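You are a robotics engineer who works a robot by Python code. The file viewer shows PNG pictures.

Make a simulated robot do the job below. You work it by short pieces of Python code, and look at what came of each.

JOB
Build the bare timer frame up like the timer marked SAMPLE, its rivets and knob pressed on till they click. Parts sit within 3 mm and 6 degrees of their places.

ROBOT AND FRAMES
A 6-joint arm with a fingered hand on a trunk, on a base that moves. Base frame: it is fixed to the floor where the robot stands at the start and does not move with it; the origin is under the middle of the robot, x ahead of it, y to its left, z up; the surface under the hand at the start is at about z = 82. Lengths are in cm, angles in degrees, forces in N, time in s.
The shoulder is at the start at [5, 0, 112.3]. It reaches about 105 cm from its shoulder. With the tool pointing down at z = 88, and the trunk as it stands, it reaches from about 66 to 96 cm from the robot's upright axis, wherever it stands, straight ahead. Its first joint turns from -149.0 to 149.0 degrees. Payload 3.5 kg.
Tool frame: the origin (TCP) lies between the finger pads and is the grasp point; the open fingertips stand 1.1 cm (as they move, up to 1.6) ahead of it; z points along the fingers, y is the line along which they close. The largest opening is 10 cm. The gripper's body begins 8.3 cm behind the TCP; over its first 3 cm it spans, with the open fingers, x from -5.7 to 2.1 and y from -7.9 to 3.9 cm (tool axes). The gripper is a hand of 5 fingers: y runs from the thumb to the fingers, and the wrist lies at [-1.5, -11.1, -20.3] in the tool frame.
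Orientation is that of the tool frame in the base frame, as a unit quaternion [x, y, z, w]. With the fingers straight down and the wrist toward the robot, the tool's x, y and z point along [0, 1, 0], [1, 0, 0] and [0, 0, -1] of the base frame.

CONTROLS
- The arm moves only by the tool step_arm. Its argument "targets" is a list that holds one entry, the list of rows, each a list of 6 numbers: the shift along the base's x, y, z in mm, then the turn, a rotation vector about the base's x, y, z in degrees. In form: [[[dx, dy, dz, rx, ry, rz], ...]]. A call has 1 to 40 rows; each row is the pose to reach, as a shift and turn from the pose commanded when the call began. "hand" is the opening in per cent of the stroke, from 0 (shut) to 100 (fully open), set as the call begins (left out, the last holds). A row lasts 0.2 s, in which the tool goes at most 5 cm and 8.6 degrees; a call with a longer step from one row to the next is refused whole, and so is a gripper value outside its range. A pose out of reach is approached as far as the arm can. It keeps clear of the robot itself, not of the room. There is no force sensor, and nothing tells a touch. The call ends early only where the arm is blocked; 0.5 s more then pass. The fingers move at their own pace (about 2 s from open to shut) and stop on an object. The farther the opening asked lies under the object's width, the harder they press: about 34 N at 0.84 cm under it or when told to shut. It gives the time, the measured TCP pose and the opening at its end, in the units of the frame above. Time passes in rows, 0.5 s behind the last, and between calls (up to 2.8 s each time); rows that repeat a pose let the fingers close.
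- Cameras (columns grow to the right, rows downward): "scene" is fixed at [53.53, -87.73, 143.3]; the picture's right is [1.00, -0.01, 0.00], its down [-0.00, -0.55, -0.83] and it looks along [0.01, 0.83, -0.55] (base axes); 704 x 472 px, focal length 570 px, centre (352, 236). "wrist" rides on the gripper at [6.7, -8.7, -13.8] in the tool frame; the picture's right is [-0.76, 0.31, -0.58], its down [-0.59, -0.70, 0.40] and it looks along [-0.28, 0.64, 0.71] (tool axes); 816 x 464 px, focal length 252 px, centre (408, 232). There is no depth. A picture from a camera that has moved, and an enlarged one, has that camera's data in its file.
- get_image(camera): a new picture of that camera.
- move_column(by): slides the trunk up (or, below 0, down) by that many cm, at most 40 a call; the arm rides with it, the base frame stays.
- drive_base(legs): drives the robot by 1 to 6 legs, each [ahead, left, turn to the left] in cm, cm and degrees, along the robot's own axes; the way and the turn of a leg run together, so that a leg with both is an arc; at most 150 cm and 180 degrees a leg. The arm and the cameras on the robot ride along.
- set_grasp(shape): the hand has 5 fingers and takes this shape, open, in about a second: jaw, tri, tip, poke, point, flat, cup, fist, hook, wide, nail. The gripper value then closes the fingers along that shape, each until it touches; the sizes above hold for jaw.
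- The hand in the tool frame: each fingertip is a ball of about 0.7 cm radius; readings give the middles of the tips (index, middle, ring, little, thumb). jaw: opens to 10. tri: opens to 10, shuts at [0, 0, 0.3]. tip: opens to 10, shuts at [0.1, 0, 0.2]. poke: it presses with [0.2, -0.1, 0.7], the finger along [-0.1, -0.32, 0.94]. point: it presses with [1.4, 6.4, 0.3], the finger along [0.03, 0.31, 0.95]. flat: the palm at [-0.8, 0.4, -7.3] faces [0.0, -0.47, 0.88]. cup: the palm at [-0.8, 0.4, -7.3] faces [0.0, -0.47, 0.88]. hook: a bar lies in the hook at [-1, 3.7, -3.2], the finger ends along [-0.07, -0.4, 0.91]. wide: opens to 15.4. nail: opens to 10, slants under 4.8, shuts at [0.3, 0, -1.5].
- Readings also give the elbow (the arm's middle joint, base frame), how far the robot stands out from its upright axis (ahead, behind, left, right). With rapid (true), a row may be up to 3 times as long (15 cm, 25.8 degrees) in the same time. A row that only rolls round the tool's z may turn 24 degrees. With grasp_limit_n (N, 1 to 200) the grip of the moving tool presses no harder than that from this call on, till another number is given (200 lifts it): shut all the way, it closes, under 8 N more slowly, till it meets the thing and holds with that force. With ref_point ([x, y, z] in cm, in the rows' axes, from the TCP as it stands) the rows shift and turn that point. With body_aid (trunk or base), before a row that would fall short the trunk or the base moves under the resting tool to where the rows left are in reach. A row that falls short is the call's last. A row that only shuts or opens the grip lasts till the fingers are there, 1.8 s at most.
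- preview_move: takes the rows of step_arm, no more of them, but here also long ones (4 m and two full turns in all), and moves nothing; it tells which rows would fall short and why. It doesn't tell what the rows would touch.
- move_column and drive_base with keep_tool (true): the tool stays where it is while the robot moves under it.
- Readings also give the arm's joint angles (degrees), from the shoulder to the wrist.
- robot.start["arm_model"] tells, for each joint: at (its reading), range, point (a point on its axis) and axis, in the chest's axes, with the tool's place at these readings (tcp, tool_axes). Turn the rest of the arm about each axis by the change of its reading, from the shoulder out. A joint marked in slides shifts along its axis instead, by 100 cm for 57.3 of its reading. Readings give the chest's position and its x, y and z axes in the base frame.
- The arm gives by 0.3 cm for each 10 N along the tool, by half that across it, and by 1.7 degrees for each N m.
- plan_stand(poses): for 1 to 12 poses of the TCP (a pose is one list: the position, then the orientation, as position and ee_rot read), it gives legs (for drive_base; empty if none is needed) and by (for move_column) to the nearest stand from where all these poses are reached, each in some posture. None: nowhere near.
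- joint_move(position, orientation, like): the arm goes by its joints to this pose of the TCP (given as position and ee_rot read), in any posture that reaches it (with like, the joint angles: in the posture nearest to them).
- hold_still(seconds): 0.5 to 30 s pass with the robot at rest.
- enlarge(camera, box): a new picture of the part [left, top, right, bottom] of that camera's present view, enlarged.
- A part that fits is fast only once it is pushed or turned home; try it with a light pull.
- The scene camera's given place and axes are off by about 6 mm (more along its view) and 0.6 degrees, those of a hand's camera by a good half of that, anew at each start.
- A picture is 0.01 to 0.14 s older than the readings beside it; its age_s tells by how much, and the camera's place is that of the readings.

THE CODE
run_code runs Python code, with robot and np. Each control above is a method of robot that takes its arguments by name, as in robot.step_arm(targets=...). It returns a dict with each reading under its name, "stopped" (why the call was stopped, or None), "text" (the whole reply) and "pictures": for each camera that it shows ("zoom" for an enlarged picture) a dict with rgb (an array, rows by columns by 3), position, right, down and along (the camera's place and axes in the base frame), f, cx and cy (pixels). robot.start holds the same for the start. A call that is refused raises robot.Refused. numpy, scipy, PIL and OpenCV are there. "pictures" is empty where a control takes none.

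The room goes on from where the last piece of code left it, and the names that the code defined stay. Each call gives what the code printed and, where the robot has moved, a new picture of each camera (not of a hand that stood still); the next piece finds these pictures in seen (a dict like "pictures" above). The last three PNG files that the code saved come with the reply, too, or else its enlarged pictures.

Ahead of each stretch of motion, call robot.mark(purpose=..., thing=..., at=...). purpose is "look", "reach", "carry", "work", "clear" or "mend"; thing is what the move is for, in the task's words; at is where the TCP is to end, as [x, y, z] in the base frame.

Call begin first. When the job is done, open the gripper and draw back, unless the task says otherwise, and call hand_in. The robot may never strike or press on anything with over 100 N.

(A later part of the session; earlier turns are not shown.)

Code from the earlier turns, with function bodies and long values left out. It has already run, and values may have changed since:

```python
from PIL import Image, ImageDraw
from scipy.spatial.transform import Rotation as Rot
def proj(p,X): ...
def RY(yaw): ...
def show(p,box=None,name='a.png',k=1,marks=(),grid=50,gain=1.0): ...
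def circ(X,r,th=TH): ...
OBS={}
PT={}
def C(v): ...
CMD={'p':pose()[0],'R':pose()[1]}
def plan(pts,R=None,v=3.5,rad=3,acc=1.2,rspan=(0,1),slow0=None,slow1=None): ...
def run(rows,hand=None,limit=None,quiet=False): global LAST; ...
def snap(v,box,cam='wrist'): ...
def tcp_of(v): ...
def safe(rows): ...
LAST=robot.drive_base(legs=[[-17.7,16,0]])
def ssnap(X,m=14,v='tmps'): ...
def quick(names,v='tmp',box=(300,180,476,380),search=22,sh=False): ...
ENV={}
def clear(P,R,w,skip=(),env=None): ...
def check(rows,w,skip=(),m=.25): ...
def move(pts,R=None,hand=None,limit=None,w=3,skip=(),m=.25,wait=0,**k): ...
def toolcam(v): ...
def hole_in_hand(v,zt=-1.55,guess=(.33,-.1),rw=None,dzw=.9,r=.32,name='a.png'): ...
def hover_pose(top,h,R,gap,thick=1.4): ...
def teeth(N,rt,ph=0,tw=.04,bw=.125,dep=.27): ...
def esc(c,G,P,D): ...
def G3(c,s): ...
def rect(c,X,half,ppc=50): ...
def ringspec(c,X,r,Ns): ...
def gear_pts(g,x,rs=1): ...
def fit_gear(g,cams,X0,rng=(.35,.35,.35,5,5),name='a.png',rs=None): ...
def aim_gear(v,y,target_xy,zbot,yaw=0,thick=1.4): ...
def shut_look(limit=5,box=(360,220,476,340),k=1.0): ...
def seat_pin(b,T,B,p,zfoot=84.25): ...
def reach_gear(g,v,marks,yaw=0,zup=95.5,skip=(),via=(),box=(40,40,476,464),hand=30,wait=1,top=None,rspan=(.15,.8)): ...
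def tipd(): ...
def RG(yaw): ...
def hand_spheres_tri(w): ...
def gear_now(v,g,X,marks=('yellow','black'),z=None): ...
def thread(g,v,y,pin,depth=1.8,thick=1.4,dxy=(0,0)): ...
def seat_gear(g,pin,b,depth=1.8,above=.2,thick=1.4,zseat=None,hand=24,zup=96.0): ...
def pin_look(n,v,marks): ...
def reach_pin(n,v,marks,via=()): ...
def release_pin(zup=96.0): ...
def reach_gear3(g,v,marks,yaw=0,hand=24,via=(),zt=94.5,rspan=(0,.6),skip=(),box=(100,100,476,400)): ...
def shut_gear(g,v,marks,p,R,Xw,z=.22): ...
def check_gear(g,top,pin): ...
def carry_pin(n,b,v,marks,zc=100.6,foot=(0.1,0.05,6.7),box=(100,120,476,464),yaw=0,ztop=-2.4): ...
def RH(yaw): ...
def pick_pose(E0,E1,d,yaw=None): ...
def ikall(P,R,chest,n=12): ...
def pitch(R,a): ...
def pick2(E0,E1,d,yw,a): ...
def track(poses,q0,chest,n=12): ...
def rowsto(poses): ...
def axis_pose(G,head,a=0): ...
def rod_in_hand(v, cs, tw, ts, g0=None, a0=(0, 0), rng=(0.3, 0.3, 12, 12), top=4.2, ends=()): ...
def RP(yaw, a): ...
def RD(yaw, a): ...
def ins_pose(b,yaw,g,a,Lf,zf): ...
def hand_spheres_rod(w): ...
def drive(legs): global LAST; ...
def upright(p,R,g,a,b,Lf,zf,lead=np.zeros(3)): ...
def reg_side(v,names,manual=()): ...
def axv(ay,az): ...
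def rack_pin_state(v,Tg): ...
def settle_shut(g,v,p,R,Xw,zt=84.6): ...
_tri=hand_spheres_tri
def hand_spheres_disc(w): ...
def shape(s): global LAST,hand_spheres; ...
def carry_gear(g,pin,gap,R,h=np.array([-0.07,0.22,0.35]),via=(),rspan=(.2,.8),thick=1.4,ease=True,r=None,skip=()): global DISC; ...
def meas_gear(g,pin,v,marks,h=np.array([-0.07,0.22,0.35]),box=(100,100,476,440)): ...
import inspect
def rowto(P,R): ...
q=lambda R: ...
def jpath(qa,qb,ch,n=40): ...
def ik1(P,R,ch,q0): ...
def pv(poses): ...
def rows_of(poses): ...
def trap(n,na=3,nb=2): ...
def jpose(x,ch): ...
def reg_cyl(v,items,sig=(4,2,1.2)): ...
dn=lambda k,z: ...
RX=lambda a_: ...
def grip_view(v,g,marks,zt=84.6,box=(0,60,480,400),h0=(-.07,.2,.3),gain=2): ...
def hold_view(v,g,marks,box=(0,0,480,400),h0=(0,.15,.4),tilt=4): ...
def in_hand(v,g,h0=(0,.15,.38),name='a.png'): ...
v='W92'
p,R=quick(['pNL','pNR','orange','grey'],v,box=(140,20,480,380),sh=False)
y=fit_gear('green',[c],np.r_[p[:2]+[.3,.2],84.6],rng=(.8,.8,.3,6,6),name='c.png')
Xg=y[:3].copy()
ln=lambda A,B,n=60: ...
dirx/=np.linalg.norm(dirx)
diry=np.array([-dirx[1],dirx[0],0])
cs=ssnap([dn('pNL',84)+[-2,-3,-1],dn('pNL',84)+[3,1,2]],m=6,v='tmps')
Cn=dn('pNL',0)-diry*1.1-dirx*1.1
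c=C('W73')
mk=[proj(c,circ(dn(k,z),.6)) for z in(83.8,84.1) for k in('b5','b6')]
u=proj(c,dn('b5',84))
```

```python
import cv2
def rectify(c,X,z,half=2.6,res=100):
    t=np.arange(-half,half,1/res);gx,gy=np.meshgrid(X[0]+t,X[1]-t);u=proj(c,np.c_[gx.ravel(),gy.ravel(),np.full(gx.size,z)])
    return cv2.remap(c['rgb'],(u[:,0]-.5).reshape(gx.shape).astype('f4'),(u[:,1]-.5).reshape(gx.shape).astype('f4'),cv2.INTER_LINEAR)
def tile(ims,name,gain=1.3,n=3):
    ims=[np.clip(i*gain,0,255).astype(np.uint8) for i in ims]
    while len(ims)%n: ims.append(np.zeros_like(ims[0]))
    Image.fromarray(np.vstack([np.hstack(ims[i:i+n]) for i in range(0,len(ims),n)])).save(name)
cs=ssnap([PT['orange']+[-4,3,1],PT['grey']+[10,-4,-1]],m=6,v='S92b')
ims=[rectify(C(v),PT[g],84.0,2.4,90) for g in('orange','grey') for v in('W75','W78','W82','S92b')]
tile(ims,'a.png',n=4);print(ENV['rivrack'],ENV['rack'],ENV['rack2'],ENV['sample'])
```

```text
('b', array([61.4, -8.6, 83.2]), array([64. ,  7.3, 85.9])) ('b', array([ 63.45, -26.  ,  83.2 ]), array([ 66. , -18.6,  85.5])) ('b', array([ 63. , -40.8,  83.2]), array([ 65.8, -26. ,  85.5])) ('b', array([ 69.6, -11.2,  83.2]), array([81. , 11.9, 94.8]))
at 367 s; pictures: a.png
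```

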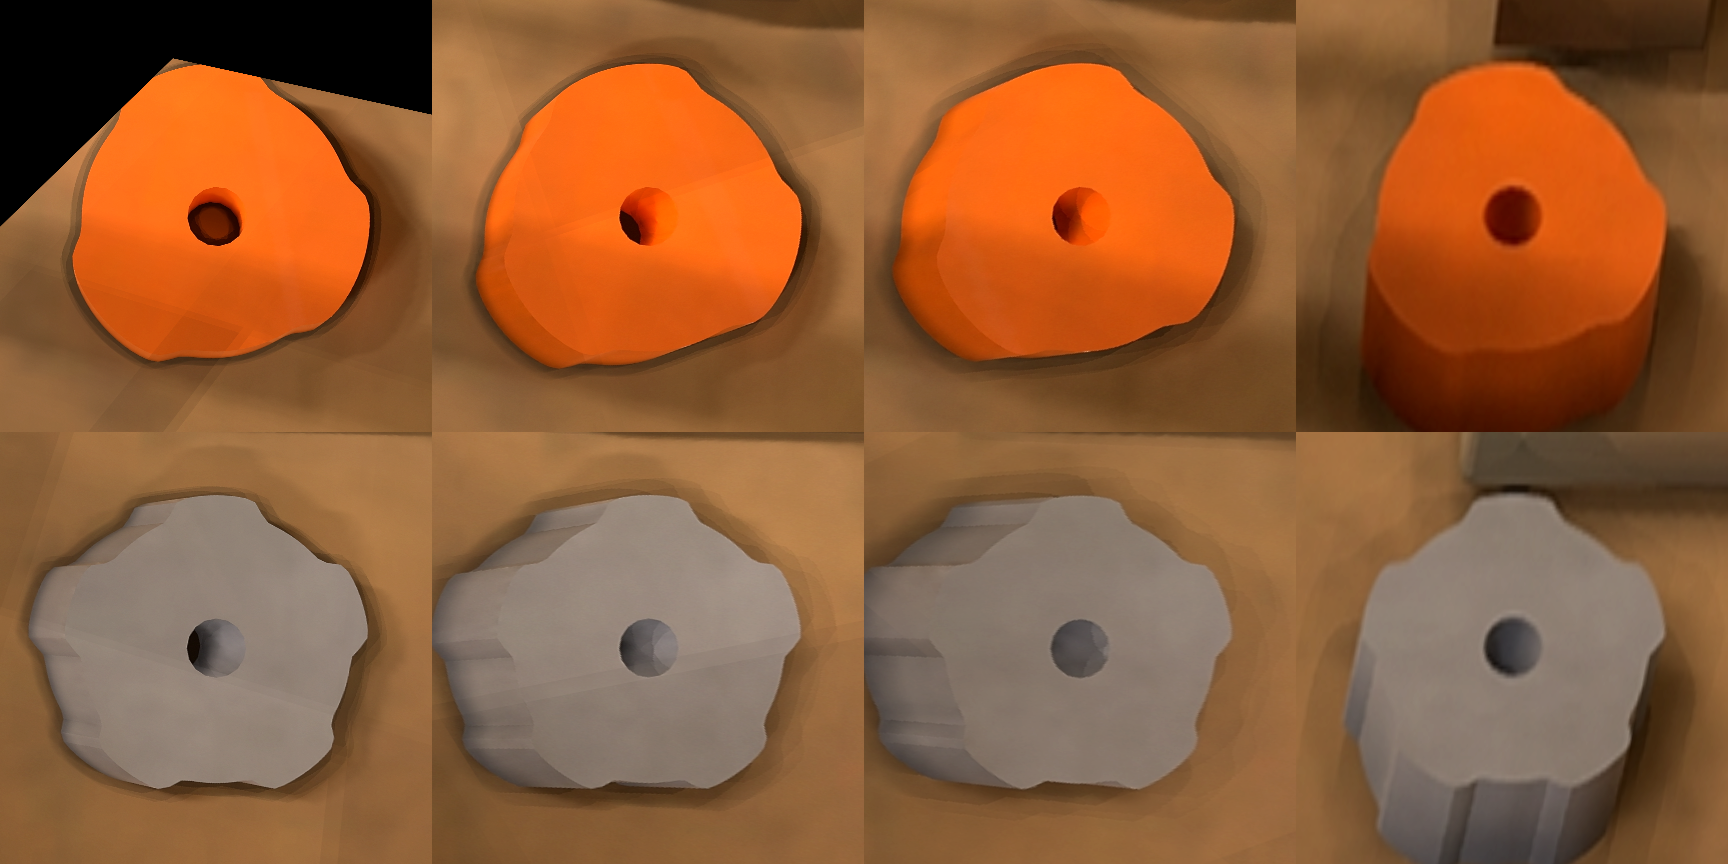

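```python
CMD['p'],CMD['R']=tcp_of('W92');Xg=y[:3].copy();PT['green']=np.r_[Xg[:2],84.6]
for k in [k for k in OBS if k[1]=='green']: del OBS[k]
Rb=RY(8);Pn=Xg-Rb@np.array([-.02,.1,.32]);r1=rowto(Pn,Rb);print(r1)
robot.mark(purpose='mend',thing='green gear',at=Pn.round(2).tolist())
rows=np.array([[0,0,2,0,0,0],[r1[0]*.5,r1[1]*.5,2.5,*r1[3:]*.5],[r1[0],r1[1],2.5,*r1[3:]],[r1[0],r1[1],0,*r1[3:]],r1])
check(rows,2.4,('board',),.3);safe(rows);run(rows,hand=24,limit=7.9)
v='W93';p,R=quick(['pNL','pNR','orange','grey'],v,box=(140,20,480,380));c=C(v)
y=fit_gear('green',[c],Xg,rng=(.5,.5,.2,0,0));print(R.T@(y[:3]-p))
```

```text
[ 4.529  3.101 -6.577  0.298  0.384  3.153]
clearance (1.6, 'table', 'thumb', [52.7, -17.5, 85.0])
t 368.2 rows 5 pos [ 52.83 -17.61  84.98] err [ 0.117 -0.099  0.004] rot err [0.226 0.26  0.437] w 2.32 tips [0.89, 2.01, 0.44] [-0.84, 1.91, 0.4] [-0.02, -2.01, 0.33] stop None
W93 VN [-0.022 -0.048  0.066 -0.028 -0.084 -0.01 ] res {'pNL': 0.8, 'pNR': 1.8, 'orange': 0.5, 'grey': 0.2} tcp [ 52.656 -17.533  84.986] tcp-cmd [-0.058 -0.022  0.01 ] rot [0.119 0.265 0.295]
green top [ 52.809 -17.485  84.637] tilt [0. 0.] phase [0.256 0.759]
[0.024 0.16  0.348]
at 368 s; pictures: scene, wrist, a.png
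```

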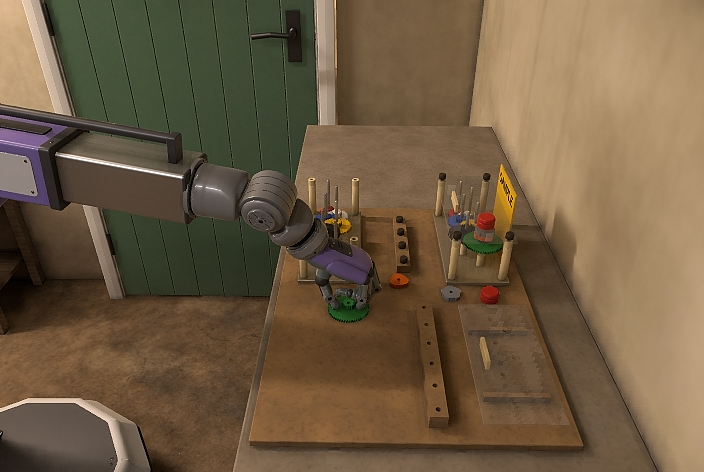

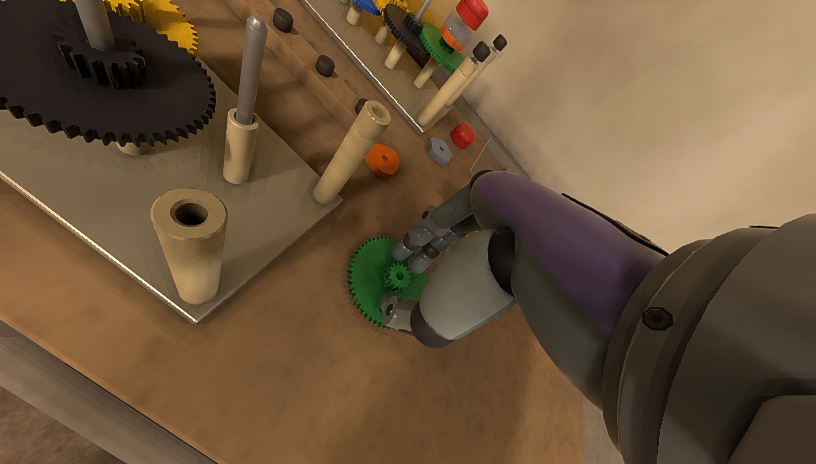

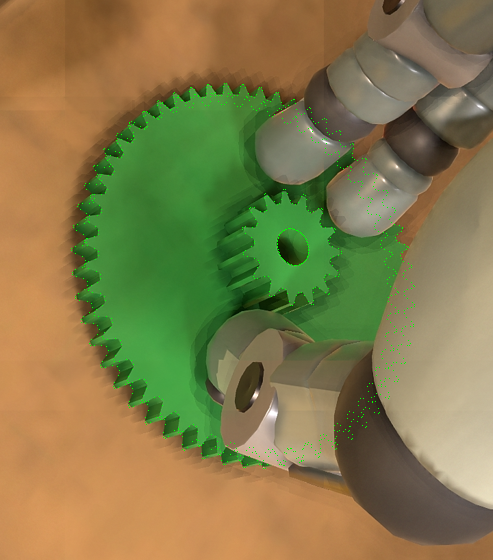

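```python
CMD['p'],CMD['R']=p.copy(),R.copy();h=np.array([0.,.15,.32])
Xp=np.array([60.2,-16.0,84.62]);Pn=Xp-Rb@h
ENV.pop('green',None);ENV.pop('greenw',None);DISC=(h,3.42,1.4)
rows=plan([Pn],Rb,v=1.8,acc=.6);check(rows,1.4,('board','table'),.1);DISC=None
rows=np.vstack([np.tile([0,0,-.3,0,0,0],(3,1)),rows]);safe(rows)
robot.mark(purpose='mend',thing='green gear',at=Pn.round(2).tolist())
run(rows,hand=0,limit=3)
v='W94';p,R=quick(['orange','grey'],v,box=(140,20,480,380),sh=True);c=C(v)
y=fit_gear('green',[c],Xp,rng=(.5,.5,.25,3,3));print(R.T@(y[:3]-p))
```

```text
clearance (0.36, 'orange', 'part', [60.1, -16.0, 84.9])
t 370.8 rows 10 pos [ 60.11 -16.    84.94] err [0.059 0.021 0.   ] rot err [ 0.086 -0.075 -0.296] w 0.91 tips [0.93, 1.31, 0.3] [-0.82, 1.02, 0.48] [-0.04, -1.31, 0.29] stop None
W94 VN [-0.008 -0.015  0.013 -0.004 -0.019  0.033] res {'orange': 0.5, 'grey': 0.7} tcp [ 60.13  -15.994  84.963] tcp-cmd [0.079 0.027 0.023] rot [ 0.169 -0.029 -0.36 ]
green top [ 60.221 -15.966  84.599] tilt [0.223 0.003] phase [0.036 0.697]
[0.015 0.093 0.364]
at 371 s; pictures: scene, wrist, c.png, a.png
```

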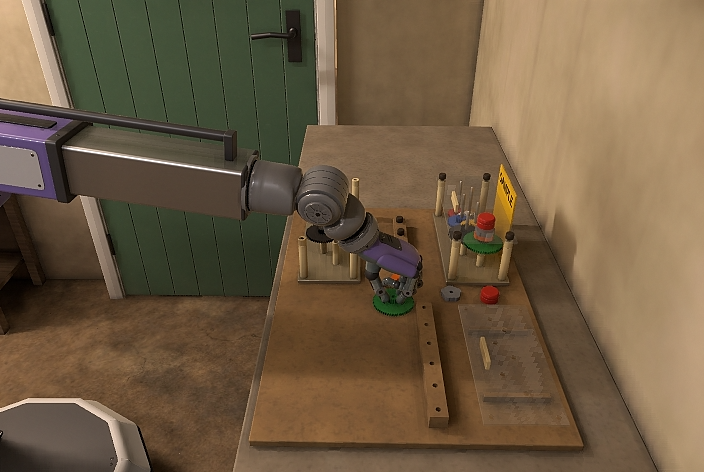

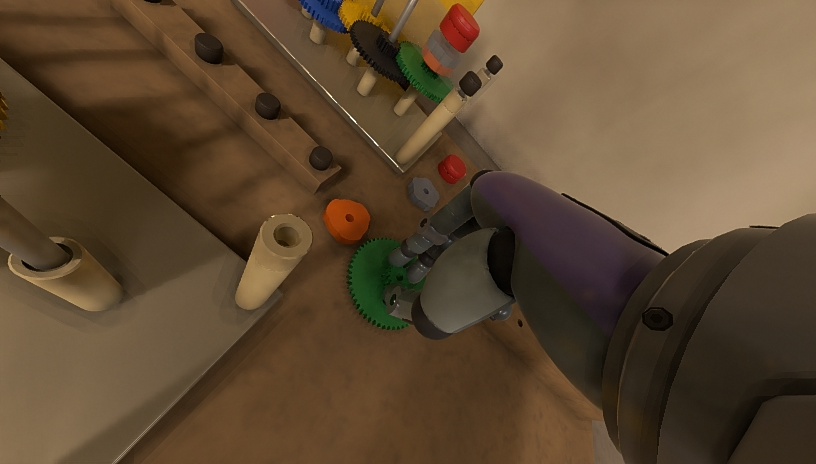

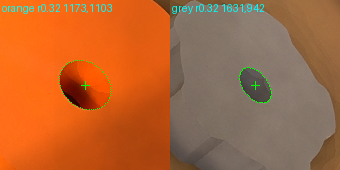

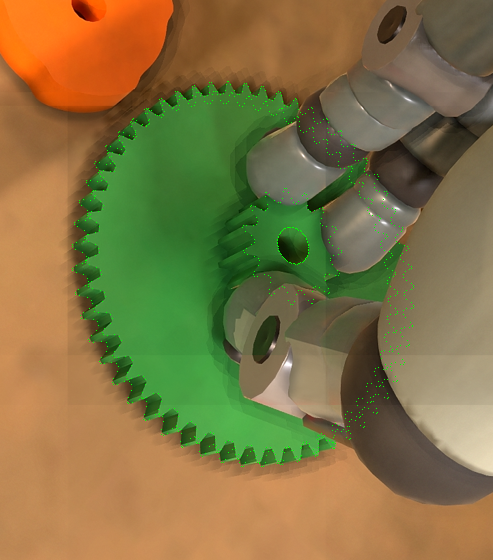

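```python
CMD['p'],CMD['R']=p.copy(),R.copy();h=R.T@(y[:3]-p);hb=h+[0,0,1.4];B0=y[:3]-[0,0,1.4]
e8=np.array([np.cos(np.radians(8)),np.sin(np.radians(8)),0]);B1=np.r_[PT['orange'][:2]+2.35*np.array([e8[1],-e8[0]]),B0[2]]
RR=lambda a_:Rot.from_rotvec(e8*np.radians(a_)).as_matrix()@Rb
poses=[]
for f,z,rho in((0,-.03,0),(0,-.03,0),(0,.45,4.5),(.2,.95,9),(.65,1.0,11.4),(.95,.85,11.4),(1,.66,11.4)):
    Rr=RR(rho);poses.append((B0+(B1-B0)*f+[0,0,z]-Rr@hb,Rr))
rows=rows_of(poses);DISC=(h,3.42,1.4);check(rows,1.4,('board','table','orange'),.1);DISC=None;safe(rows)
robot.mark(purpose='mend',thing='green gear',at=poses[-1][0].round(2).tolist())
run(rows,limit=6);print(tipd())
```

```text
clearance (0.75, 'rack', 'part', [60.2, -16.1, 85.4])
t 372.4 rows 7 pos [ 61.9  -13.46  85.55] err [ 0.103 -0.068 -0.035] rot err [-0.247 -0.097  0.142] w 0.78 tips [0.86, 1.2, 0.26] [-0.88, 0.93, 0.36] [-0.04, -1.31, 0.29] stop None
2.6666458332519523
at 372 s; pictures: scene, wrist
```

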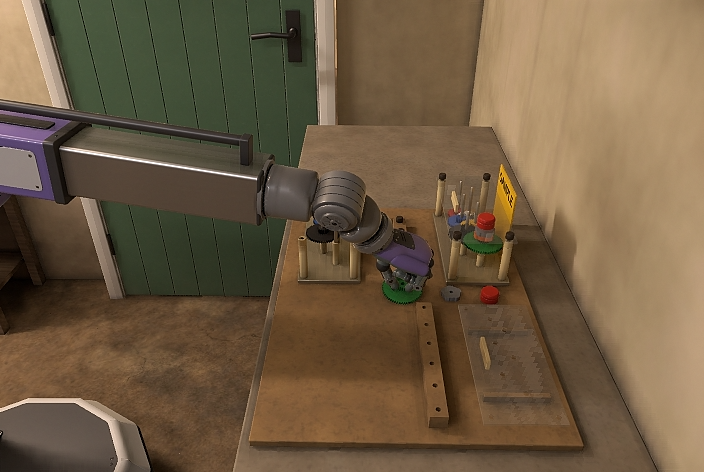

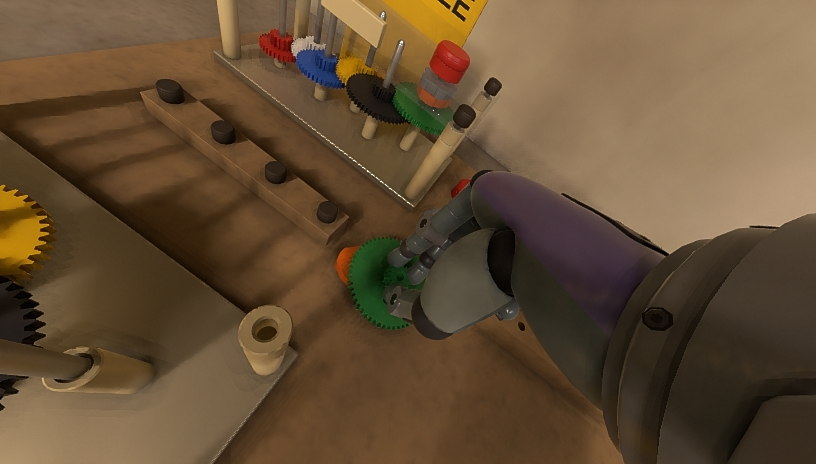

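```python
snap('W95',[130,0,520,380])
Pn=CMD['p']-CMD['R']@np.array([0,0,.2]);r1=rowto(Pn,CMD['R']);check(np.array([r1]),7.7,('board','table','orange'),.1)
robot.mark(purpose='mend',thing='green gear',at=Pn.round(2).tolist())
run([np.zeros(6),r1,r1,r1,r1],hand=77,limit=10);print(LAST['fingertips'])
v='W96';p,R=quick(['pNR'],v,box=(220,150,480,400),sh=True);c=C(v)
X0=p+R@(h+[0,0,.2]);cs=ssnap([X0+[6,2,4],X0-[6,4,2.5]],m=8,v='S96');show(cs,None,'b.png',k=2.2,gain=1.5)
y=fit_gear('green',[c,cs],X0,rng=(.6,.6,.4,16,9));print(R.T@(y[:3]-p))
```

```text
clearance (1.01, 'sample', 'index', [61.8, -13.4, 85.6])
t 375.1 rows 5 pos [ 61.72 -13.55  85.64] err [-0.082 -0.119 -0.141] rot err [-0.247 -0.097  0.142] w 7.68 tips [0.84, 4.5, 0.27] [-0.9, 4.58, 0.34] [-0.04, -4.63, 0.35] stop None
[[0.84, 4.5, 0.27], [-0.9, 4.58, 0.34], [-2.41, -1.7, -4.13], [-3.28, -1.59, -4.95], [-0.04, -4.63, 0.35]]
W96 VN [-0.002  0.005  0.    -0.048 -0.021 -0.01 ] res {'pNR': 0.1} tcp [ 61.769 -13.499  85.627] tcp-cmd [-0.034 -0.068 -0.154] rot [-0.119  0.033  0.026]
green top [ 61.876 -13.361  85.179] tilt [10.794  0.199] phase [0.128 0.714]
[0.032 0.126 0.463]
at 375 s; pictures: scene, wrist, c.png, b.png, a.png
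```

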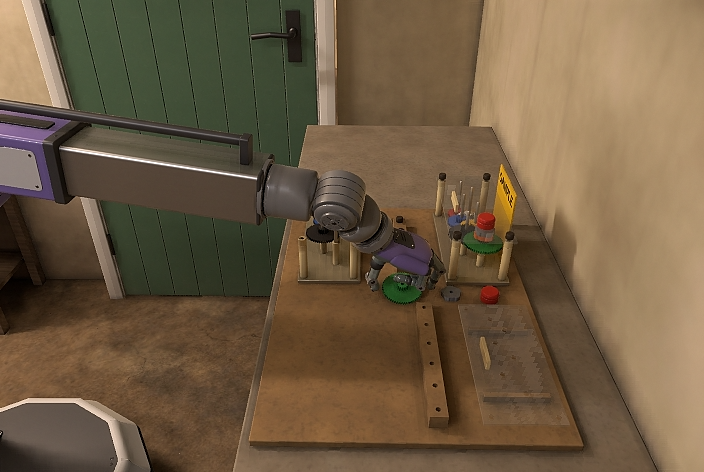

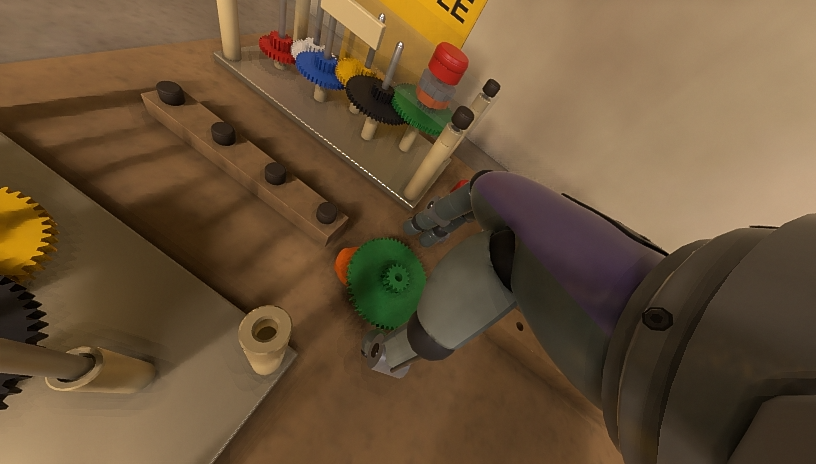

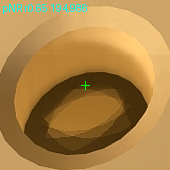

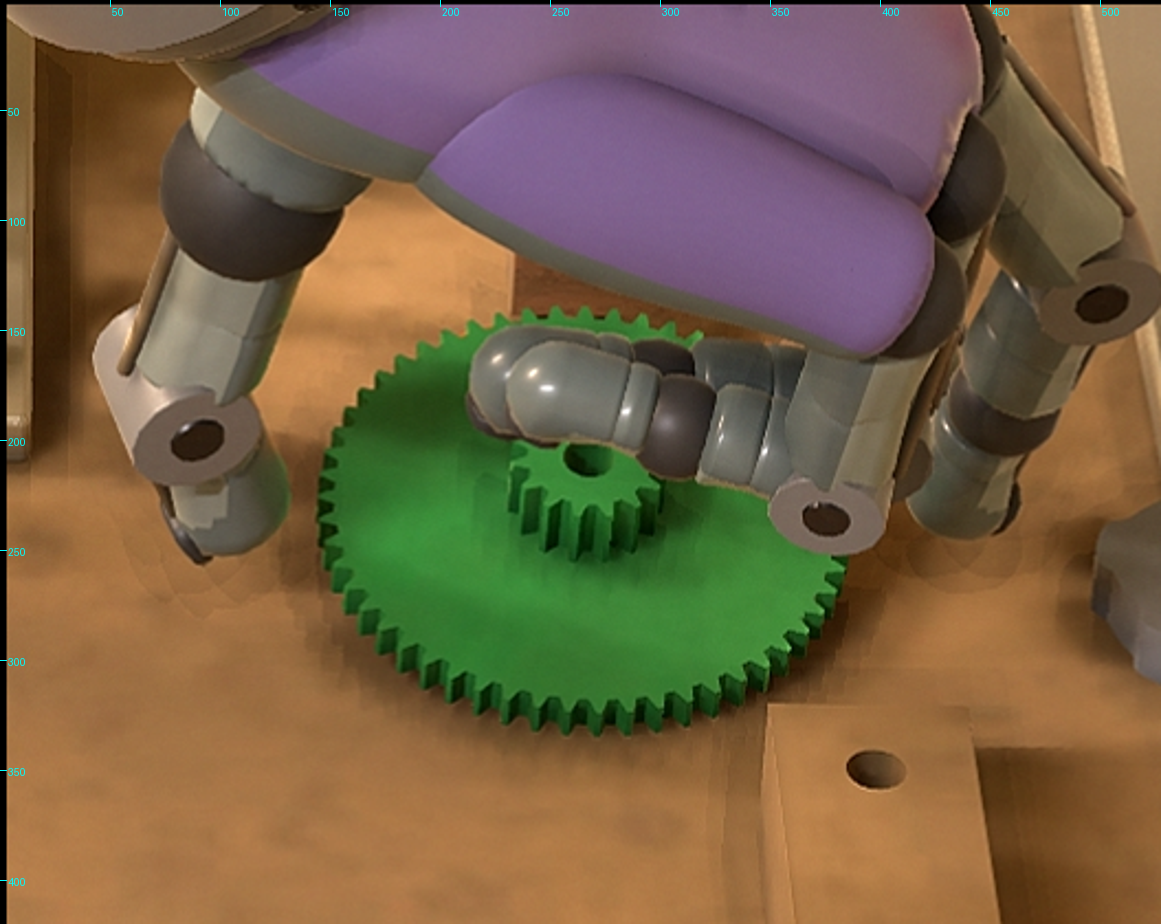

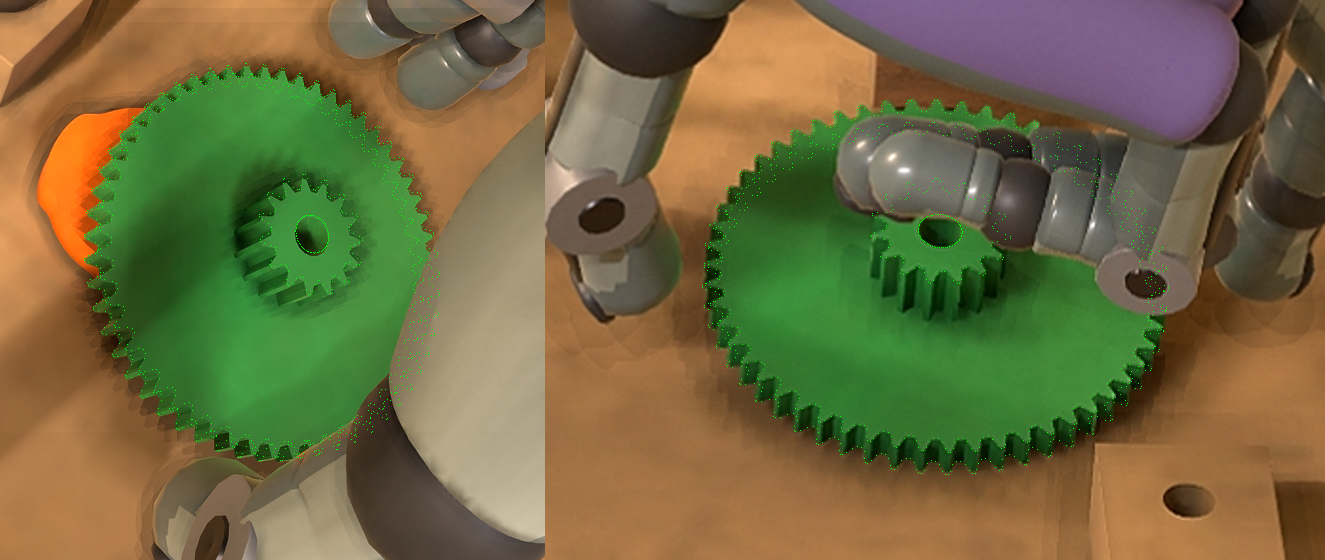

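```python
CMD['p'],CMD['R']=p.copy(),R.copy()
Rg=Rot.from_rotvec(np.radians([y[3],y[4],0])).as_matrix();n=Rg[:,2];mid=y[:3]-1.15*n
Rr=Rg@RY(8);Pn=mid-Rr@np.array([-.03,.12,.35]);r1=rowto(Pn,Rr);print(r1)
rows=np.array([r1*.45,r1*.85,r1]);check(rows,7.7,('board','table','orange'),.1);safe(rows)
robot.mark(purpose='reach',thing='green gear',at=Pn.round(2).tolist())
run(rows);run(np.zeros((5,6)),hand=0,limit=7)
robot.mark(purpose='carry',thing='green gear onto its pin',at=(Pn+[0,0,.8]).round(2).tolist())
run([[0,0,1,0,0,0],[0,0,4,0,0,0],[0,0,8,0,0,0]])
def in_hand(v,g,h0,name='a.png',box=(260,160,476,400),marks=None,tl=9):
    if marks: p,R=quick(marks,v,box=box)
    else: snap(v,list(box));p,R=tcp_of(v)
    c=C(v);X0=p+R@np.array(h0);cs=ssnap([X0+[6,2,4],X0-[6,4,2.5]],m=8,v='S'+v[1:]);show(cs,None,'b.png',k=2.2,gain=1.5)
    y=fit_gear(g,[c],X0,rng=(.45,.45,.45,tl,9),name=name)
    n=R.T@Rot.from_rotvec(np.radians([y[3],y[4],0])).apply([0,0,-1.])
    print('in tool',R.T@(y[:3]-p),'normal in tool (deg)',np.degrees(np.arcsin(n[:2])).round(2));return p,R,y
p,R,y=in_hand('W97','green',(0,.12,-.8),tl=16)
```

```text
[ -0.187   3.013 -12.311  -0.376  -1.413  -0.154]
clearance (0.95, 'grey', 'middle', [61.7, -13.2, 84.4])
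t 376.0 rows 3 pos [ 61.86 -13.2   84.46] err [ 0.11  -0.002  0.064] rot err [-0.23  -0.146  0.372] w 7.68 tips [0.84, 4.5, 0.27] [-0.9, 4.58, 0.34] [-0.04, -4.63, 0.35] stop None
t 378.2 rows 5 pos [ 61.83 -13.19  84.49] err [0.08  0.008 0.094] rot err [-0.319  0.097  0.32 ] w 5.58 tips [0.86, 3.29, 0.4] [-0.87, 3.4, 0.3] [0.12, -3.86, 0.4] stop None
t 379.1 rows 3 pos [ 61.88 -13.17  85.06] err [ 0.13   0.028 -0.136] rot err [-0.136 -0.214  0.291] w 5.6 tips [0.86, 3.29, 0.4] [-0.87, 3.4, 0.3] [-0.03, -3.83, 0.37] stop None
green top [ 61.654 -13.532  85.917] tilt [10.381 -0.999] phase [0.487 0.82 ]
in tool [-0.284 -0.125 -0.599] normal in tool (deg) [-0.31  1.09]
at 379 s; pictures: scene, wrist, b.png, a.png
```

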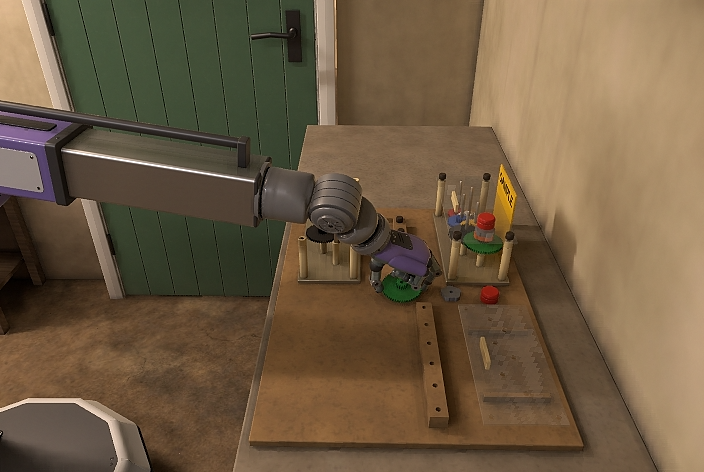

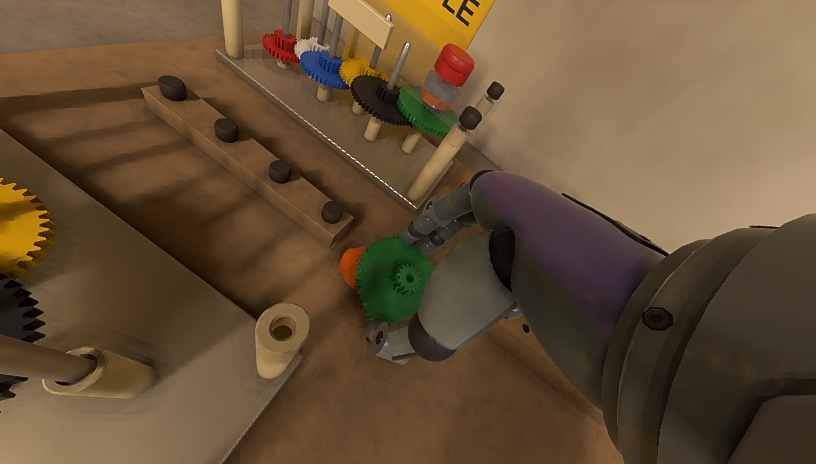

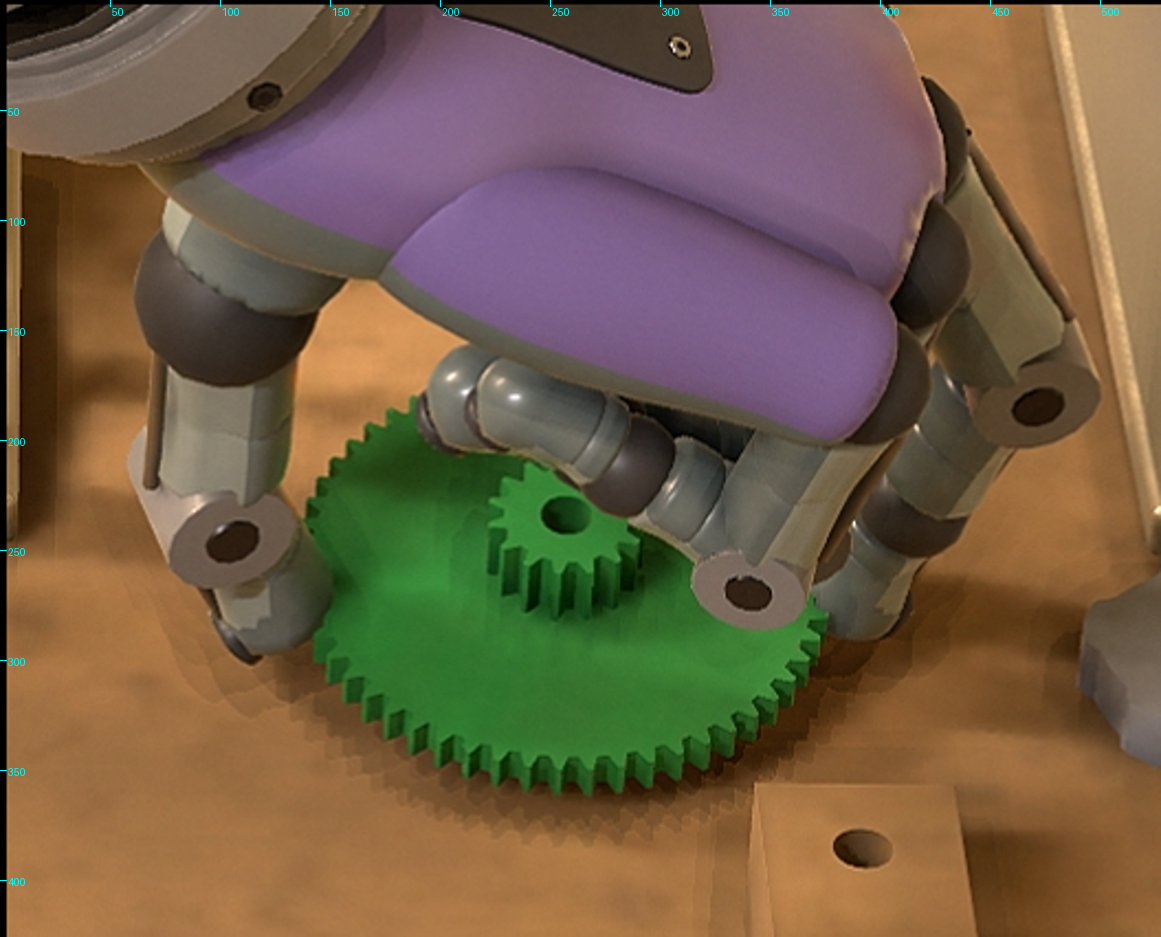

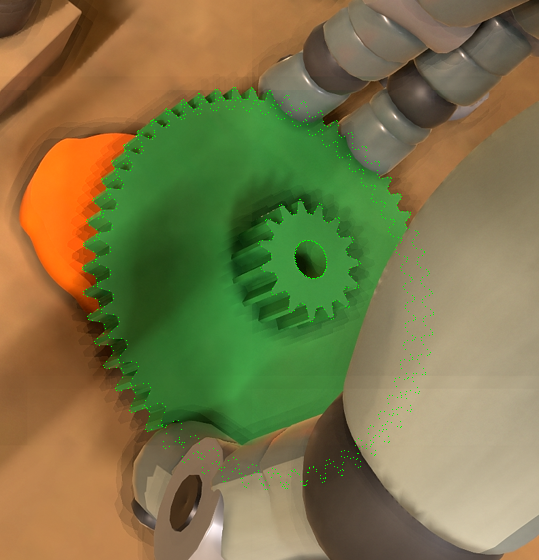

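```python
h=R.T@(y[:3]-p);Rc=RY(12);P=CMD['p']+[-1.2,-.4,3]
DISC=(h,3.42,1.4);rows=plan([P],Rc,v=1.6,acc=.6);print(len(rows));check(rows,5.8,('board','table','orange'),.3);DISC=None;safe(rows)
robot.mark(purpose='carry',thing='green gear onto its pin',at=P.round(2).tolist())
run(rows);print(tipd())
if tipd()>6: p,R,y=in_hand('W98','green',h)
```

```text
4
clearance (1.43, 'rivrack', 'part', [61.7, -13.2, 85.2])
t 380.4 rows 4 pos [ 60.77 -13.63  88.19] err [ 0.22  -0.032 -0.006] rot err [-0.072 -0.089  0.179] w 5.6 tips [0.86, 3.29, 0.4] [-0.87, 3.4, 0.3] [-0.03, -3.83, 0.37] stop None
7.175472109903292
green top [ 60.547 -13.923  88.918] tilt [-0.301 -1.161] phase [0.061 0.982]
in tool [-0.28  -0.133 -0.613] normal in tool (deg) [-0.3   1.16]
at 380 s; pictures: scene, wrist, b.png, a.png
```

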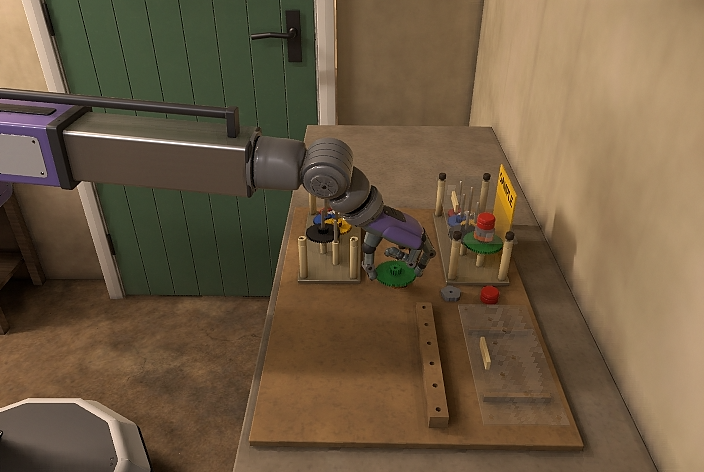

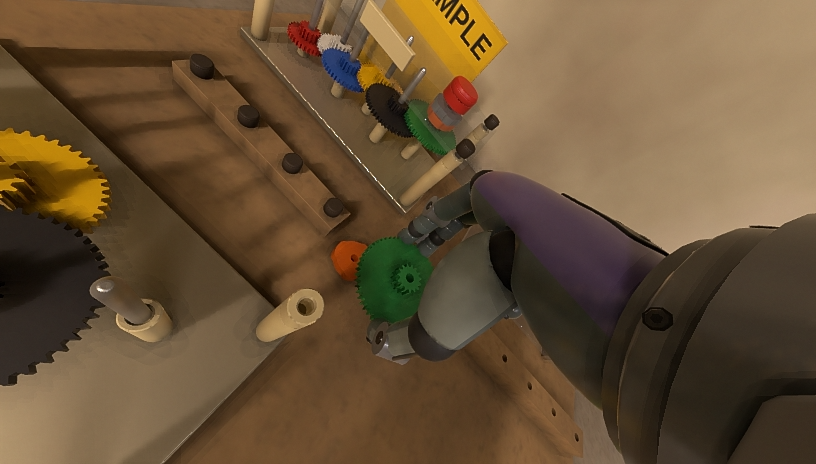

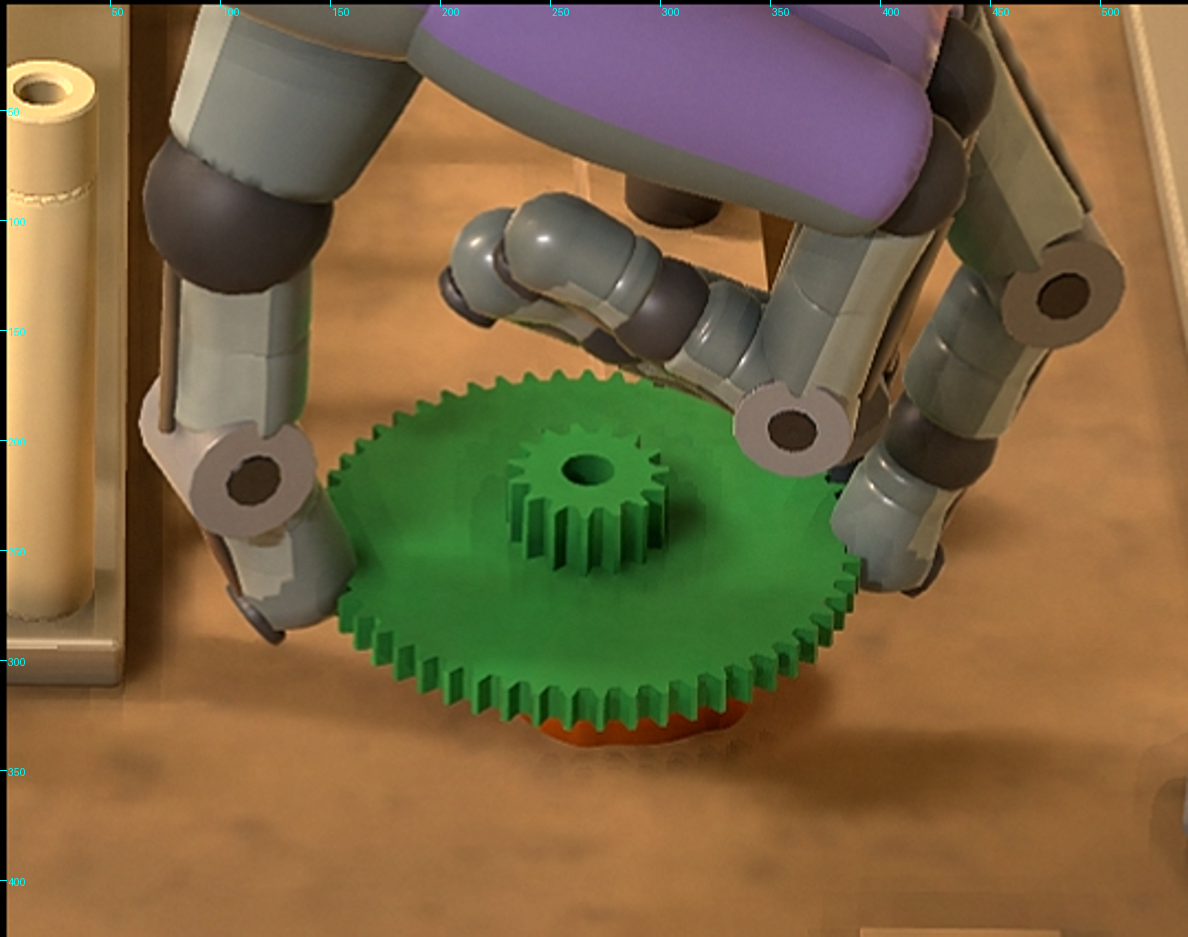

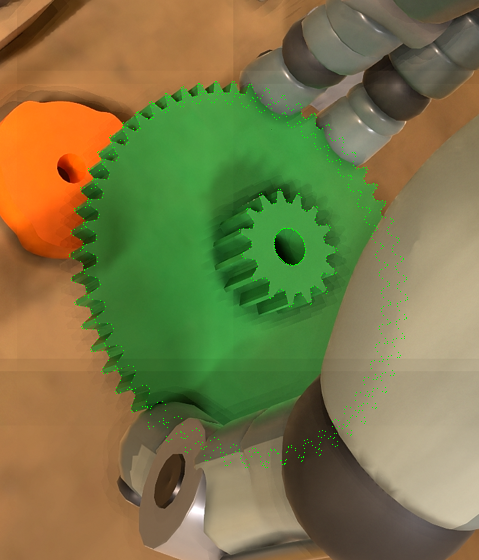

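```python
h=R.T@(y[:3]-p);DISC=(h,3.42,1.4)
for yaw in(0,8,15,22,30):
    R_=RY(yaw);DISC=None;print(yaw,[clear(PT['b6']+[0,0,1.4+z]-R_@h,R_,w,('pin6','b6')) for z,w in((2,5.8),(1,5.8),(1,6.8),(.3,5.8),(.3,6.8))])
Rc=Rot.from_rotvec(-np.radians([y[3],y[4],0])).as_matrix()@RY(18);Ph=hover_pose(PT['pin6'],h,Rc,.7);DISC=(h,3.42,1.4)
rows=plan([[59.6,-13,Ph[2]+.4],Ph],Rc,rad=[3],v=2.6,acc=.8);print(len(rows));check(rows,5.8,('board','table'),.3);DISC=None;safe(rows)
robot.mark(purpose='carry',thing='green gear onto its pin',at=Ph.round(2).tolist())
run(rows);print(tipd())
if tipd()>6: p,R,y=meas_gear('green','pin6','W99',['pFL','pFR'],h=h,box=(20,20,476,440))
```

```text
0 [(1.87, 'blackw', 'thumb'), (0.88, 'blackw', 'thumb'), (0.92, 'blackw', 'thumb'), (0.19, 'blackw', 'thumb'), (0.27, 'blackw', 'thumb')]
8 [(1.93, 'pNL', 'thumb'), (1.01, 'blackw', 'thumb'), (1.12, 'blackw', 'thumb'), (0.41, 'blackw', 'thumb'), (0.57, 'blackw', 'thumb')]
15 [(1.4, 'pNL', 'thumb'), (1.11, 'pNL', 'thumb'), (0.94, 'pNL', 'thumb'), (0.69, 'blackw', 'thumb'), (0.77, 'pNL', 'thumb')]
22 [(0.95, 'pNL', 'thumb'), (0.62, 'pNL', 'thumb'), (0.36, 'pNL', 'thumb'), (0.41, 'pNL', 'thumb'), (0.18, 'pNL', 'thumb')]
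30 [(0.58, 'pNL', 'thumb'), (0.22, 'pNL', 'thumb'), (-0.19, 'pNL', 'thumb'), (0.02, 'pNL', 'thumb'), (-0.36, 'pNL', 'thumb')]
10
clearance (0.8, 'pin6', 'part', [52.2, -6.9, 94.6])
t 383.0 rows 10 pos [50.83 -5.59 94.63] err [0.121 0.044 0.072] rot err [-0.015 -0.378 -0.022] w 5.57 tips [0.86, 3.29, 0.4] [-0.87, 3.4, 0.3] [0.14, -3.87, 0.43] stop None
7.196172593816799
W99 VN [ 0.    -0.009 -0.001  0.033  0.     0.003] res {'pFL': 0.1, 'pFR': 0.1} tcp [50.674 -5.661 94.693] tcp-cmd [-0.036 -0.027  0.134] rot [-0.101 -0.264 -0.141]
green top [50.636 -5.95  95.284] tilt [ 0.242 -0.494] phase [0.9   0.206]
in tool [-0.259 -0.132 -0.592] off pin [-0.045 -0.006]
at 383 s; pictures: scene, wrist, c.png, a.png, b.png
```

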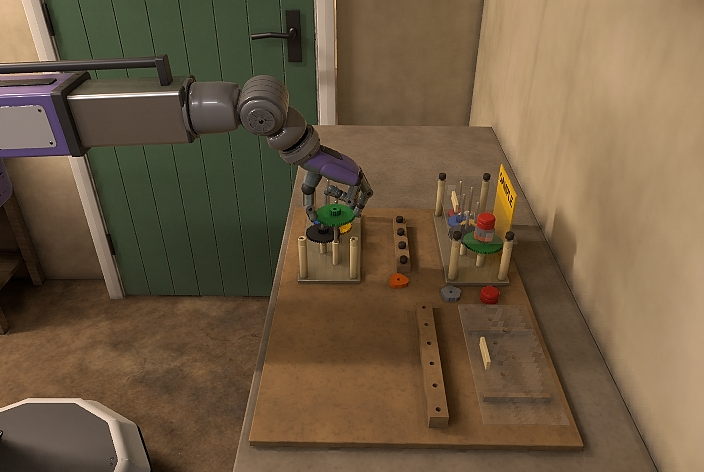

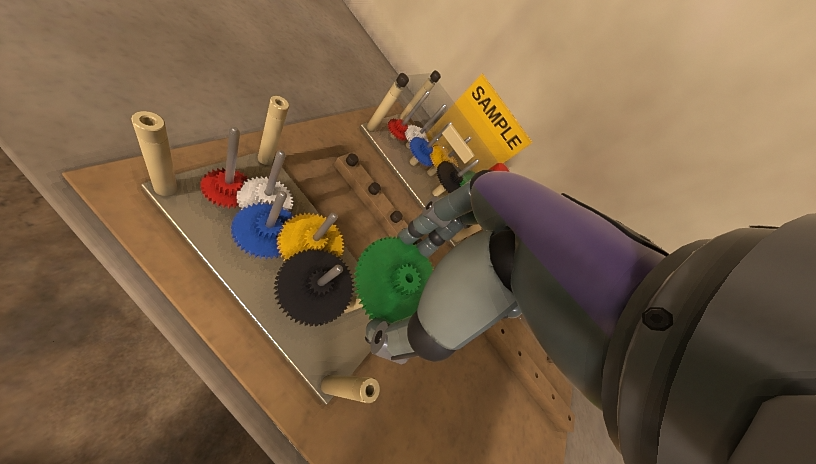

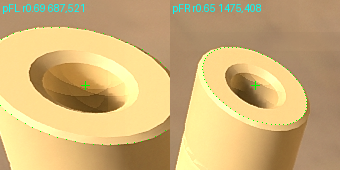

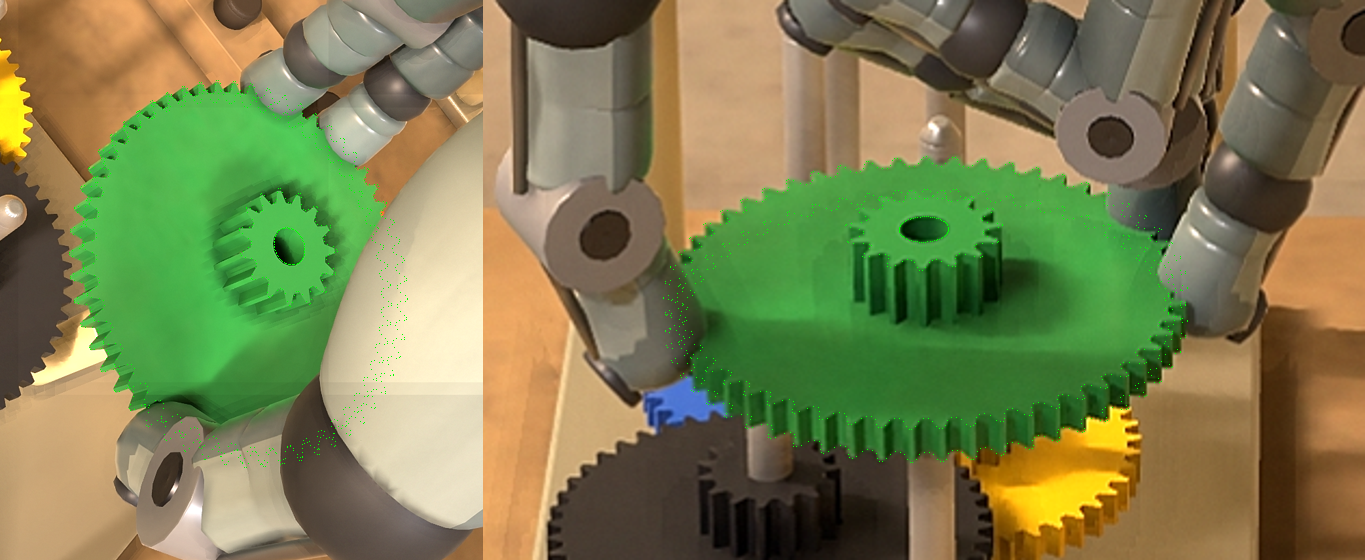

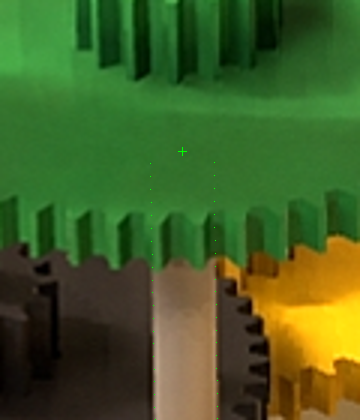

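```python
CMD['p'],CMD['R']=p.copy(),R.copy();t=PT['pin6']+[.02,0,0]
P1,Rn=aim_gear('W99',y,t[:2],t[2]+.35,yaw=-4);P2,_=aim_gear('W99',y,t[:2],t[2]-1.7,yaw=-4)
robot.mark(purpose='carry',thing='green gear onto its pin',at=P2.round(2).tolist())
L1=np.linalg.norm(P1-p);move([P1,P2],Rn,rad=[.3],v=.5,w=5.8,skip=('pin6',),rspan=(0,L1/(L1+2.05)),m=.1)
print(tipd());cs=ssnap([PT['pin6']+[6,0,3],PT['b6']-[6,2,1]],m=8);show(cs,None,'b.png',k=2.2,gain=1.4,marks=[proj(cs,PT['pin6'])])
```

```text
clearance (1.86, 'pNL', 'thumb', [50.8, -5.7, 92.2])
t 385.4 rows 6 pos [50.89 -5.8  92.07] err [ 0.136 -0.139 -0.107] rot err [ 0.272 -0.045  0.27 ] w 5.57 tips [0.86, 3.29, 0.4] [-0.84, 3.4, 0.44] [0.1, -4.01, 0.31] stop None
7.34000681198594
at 385 s; pictures: scene, wrist, b.png
```

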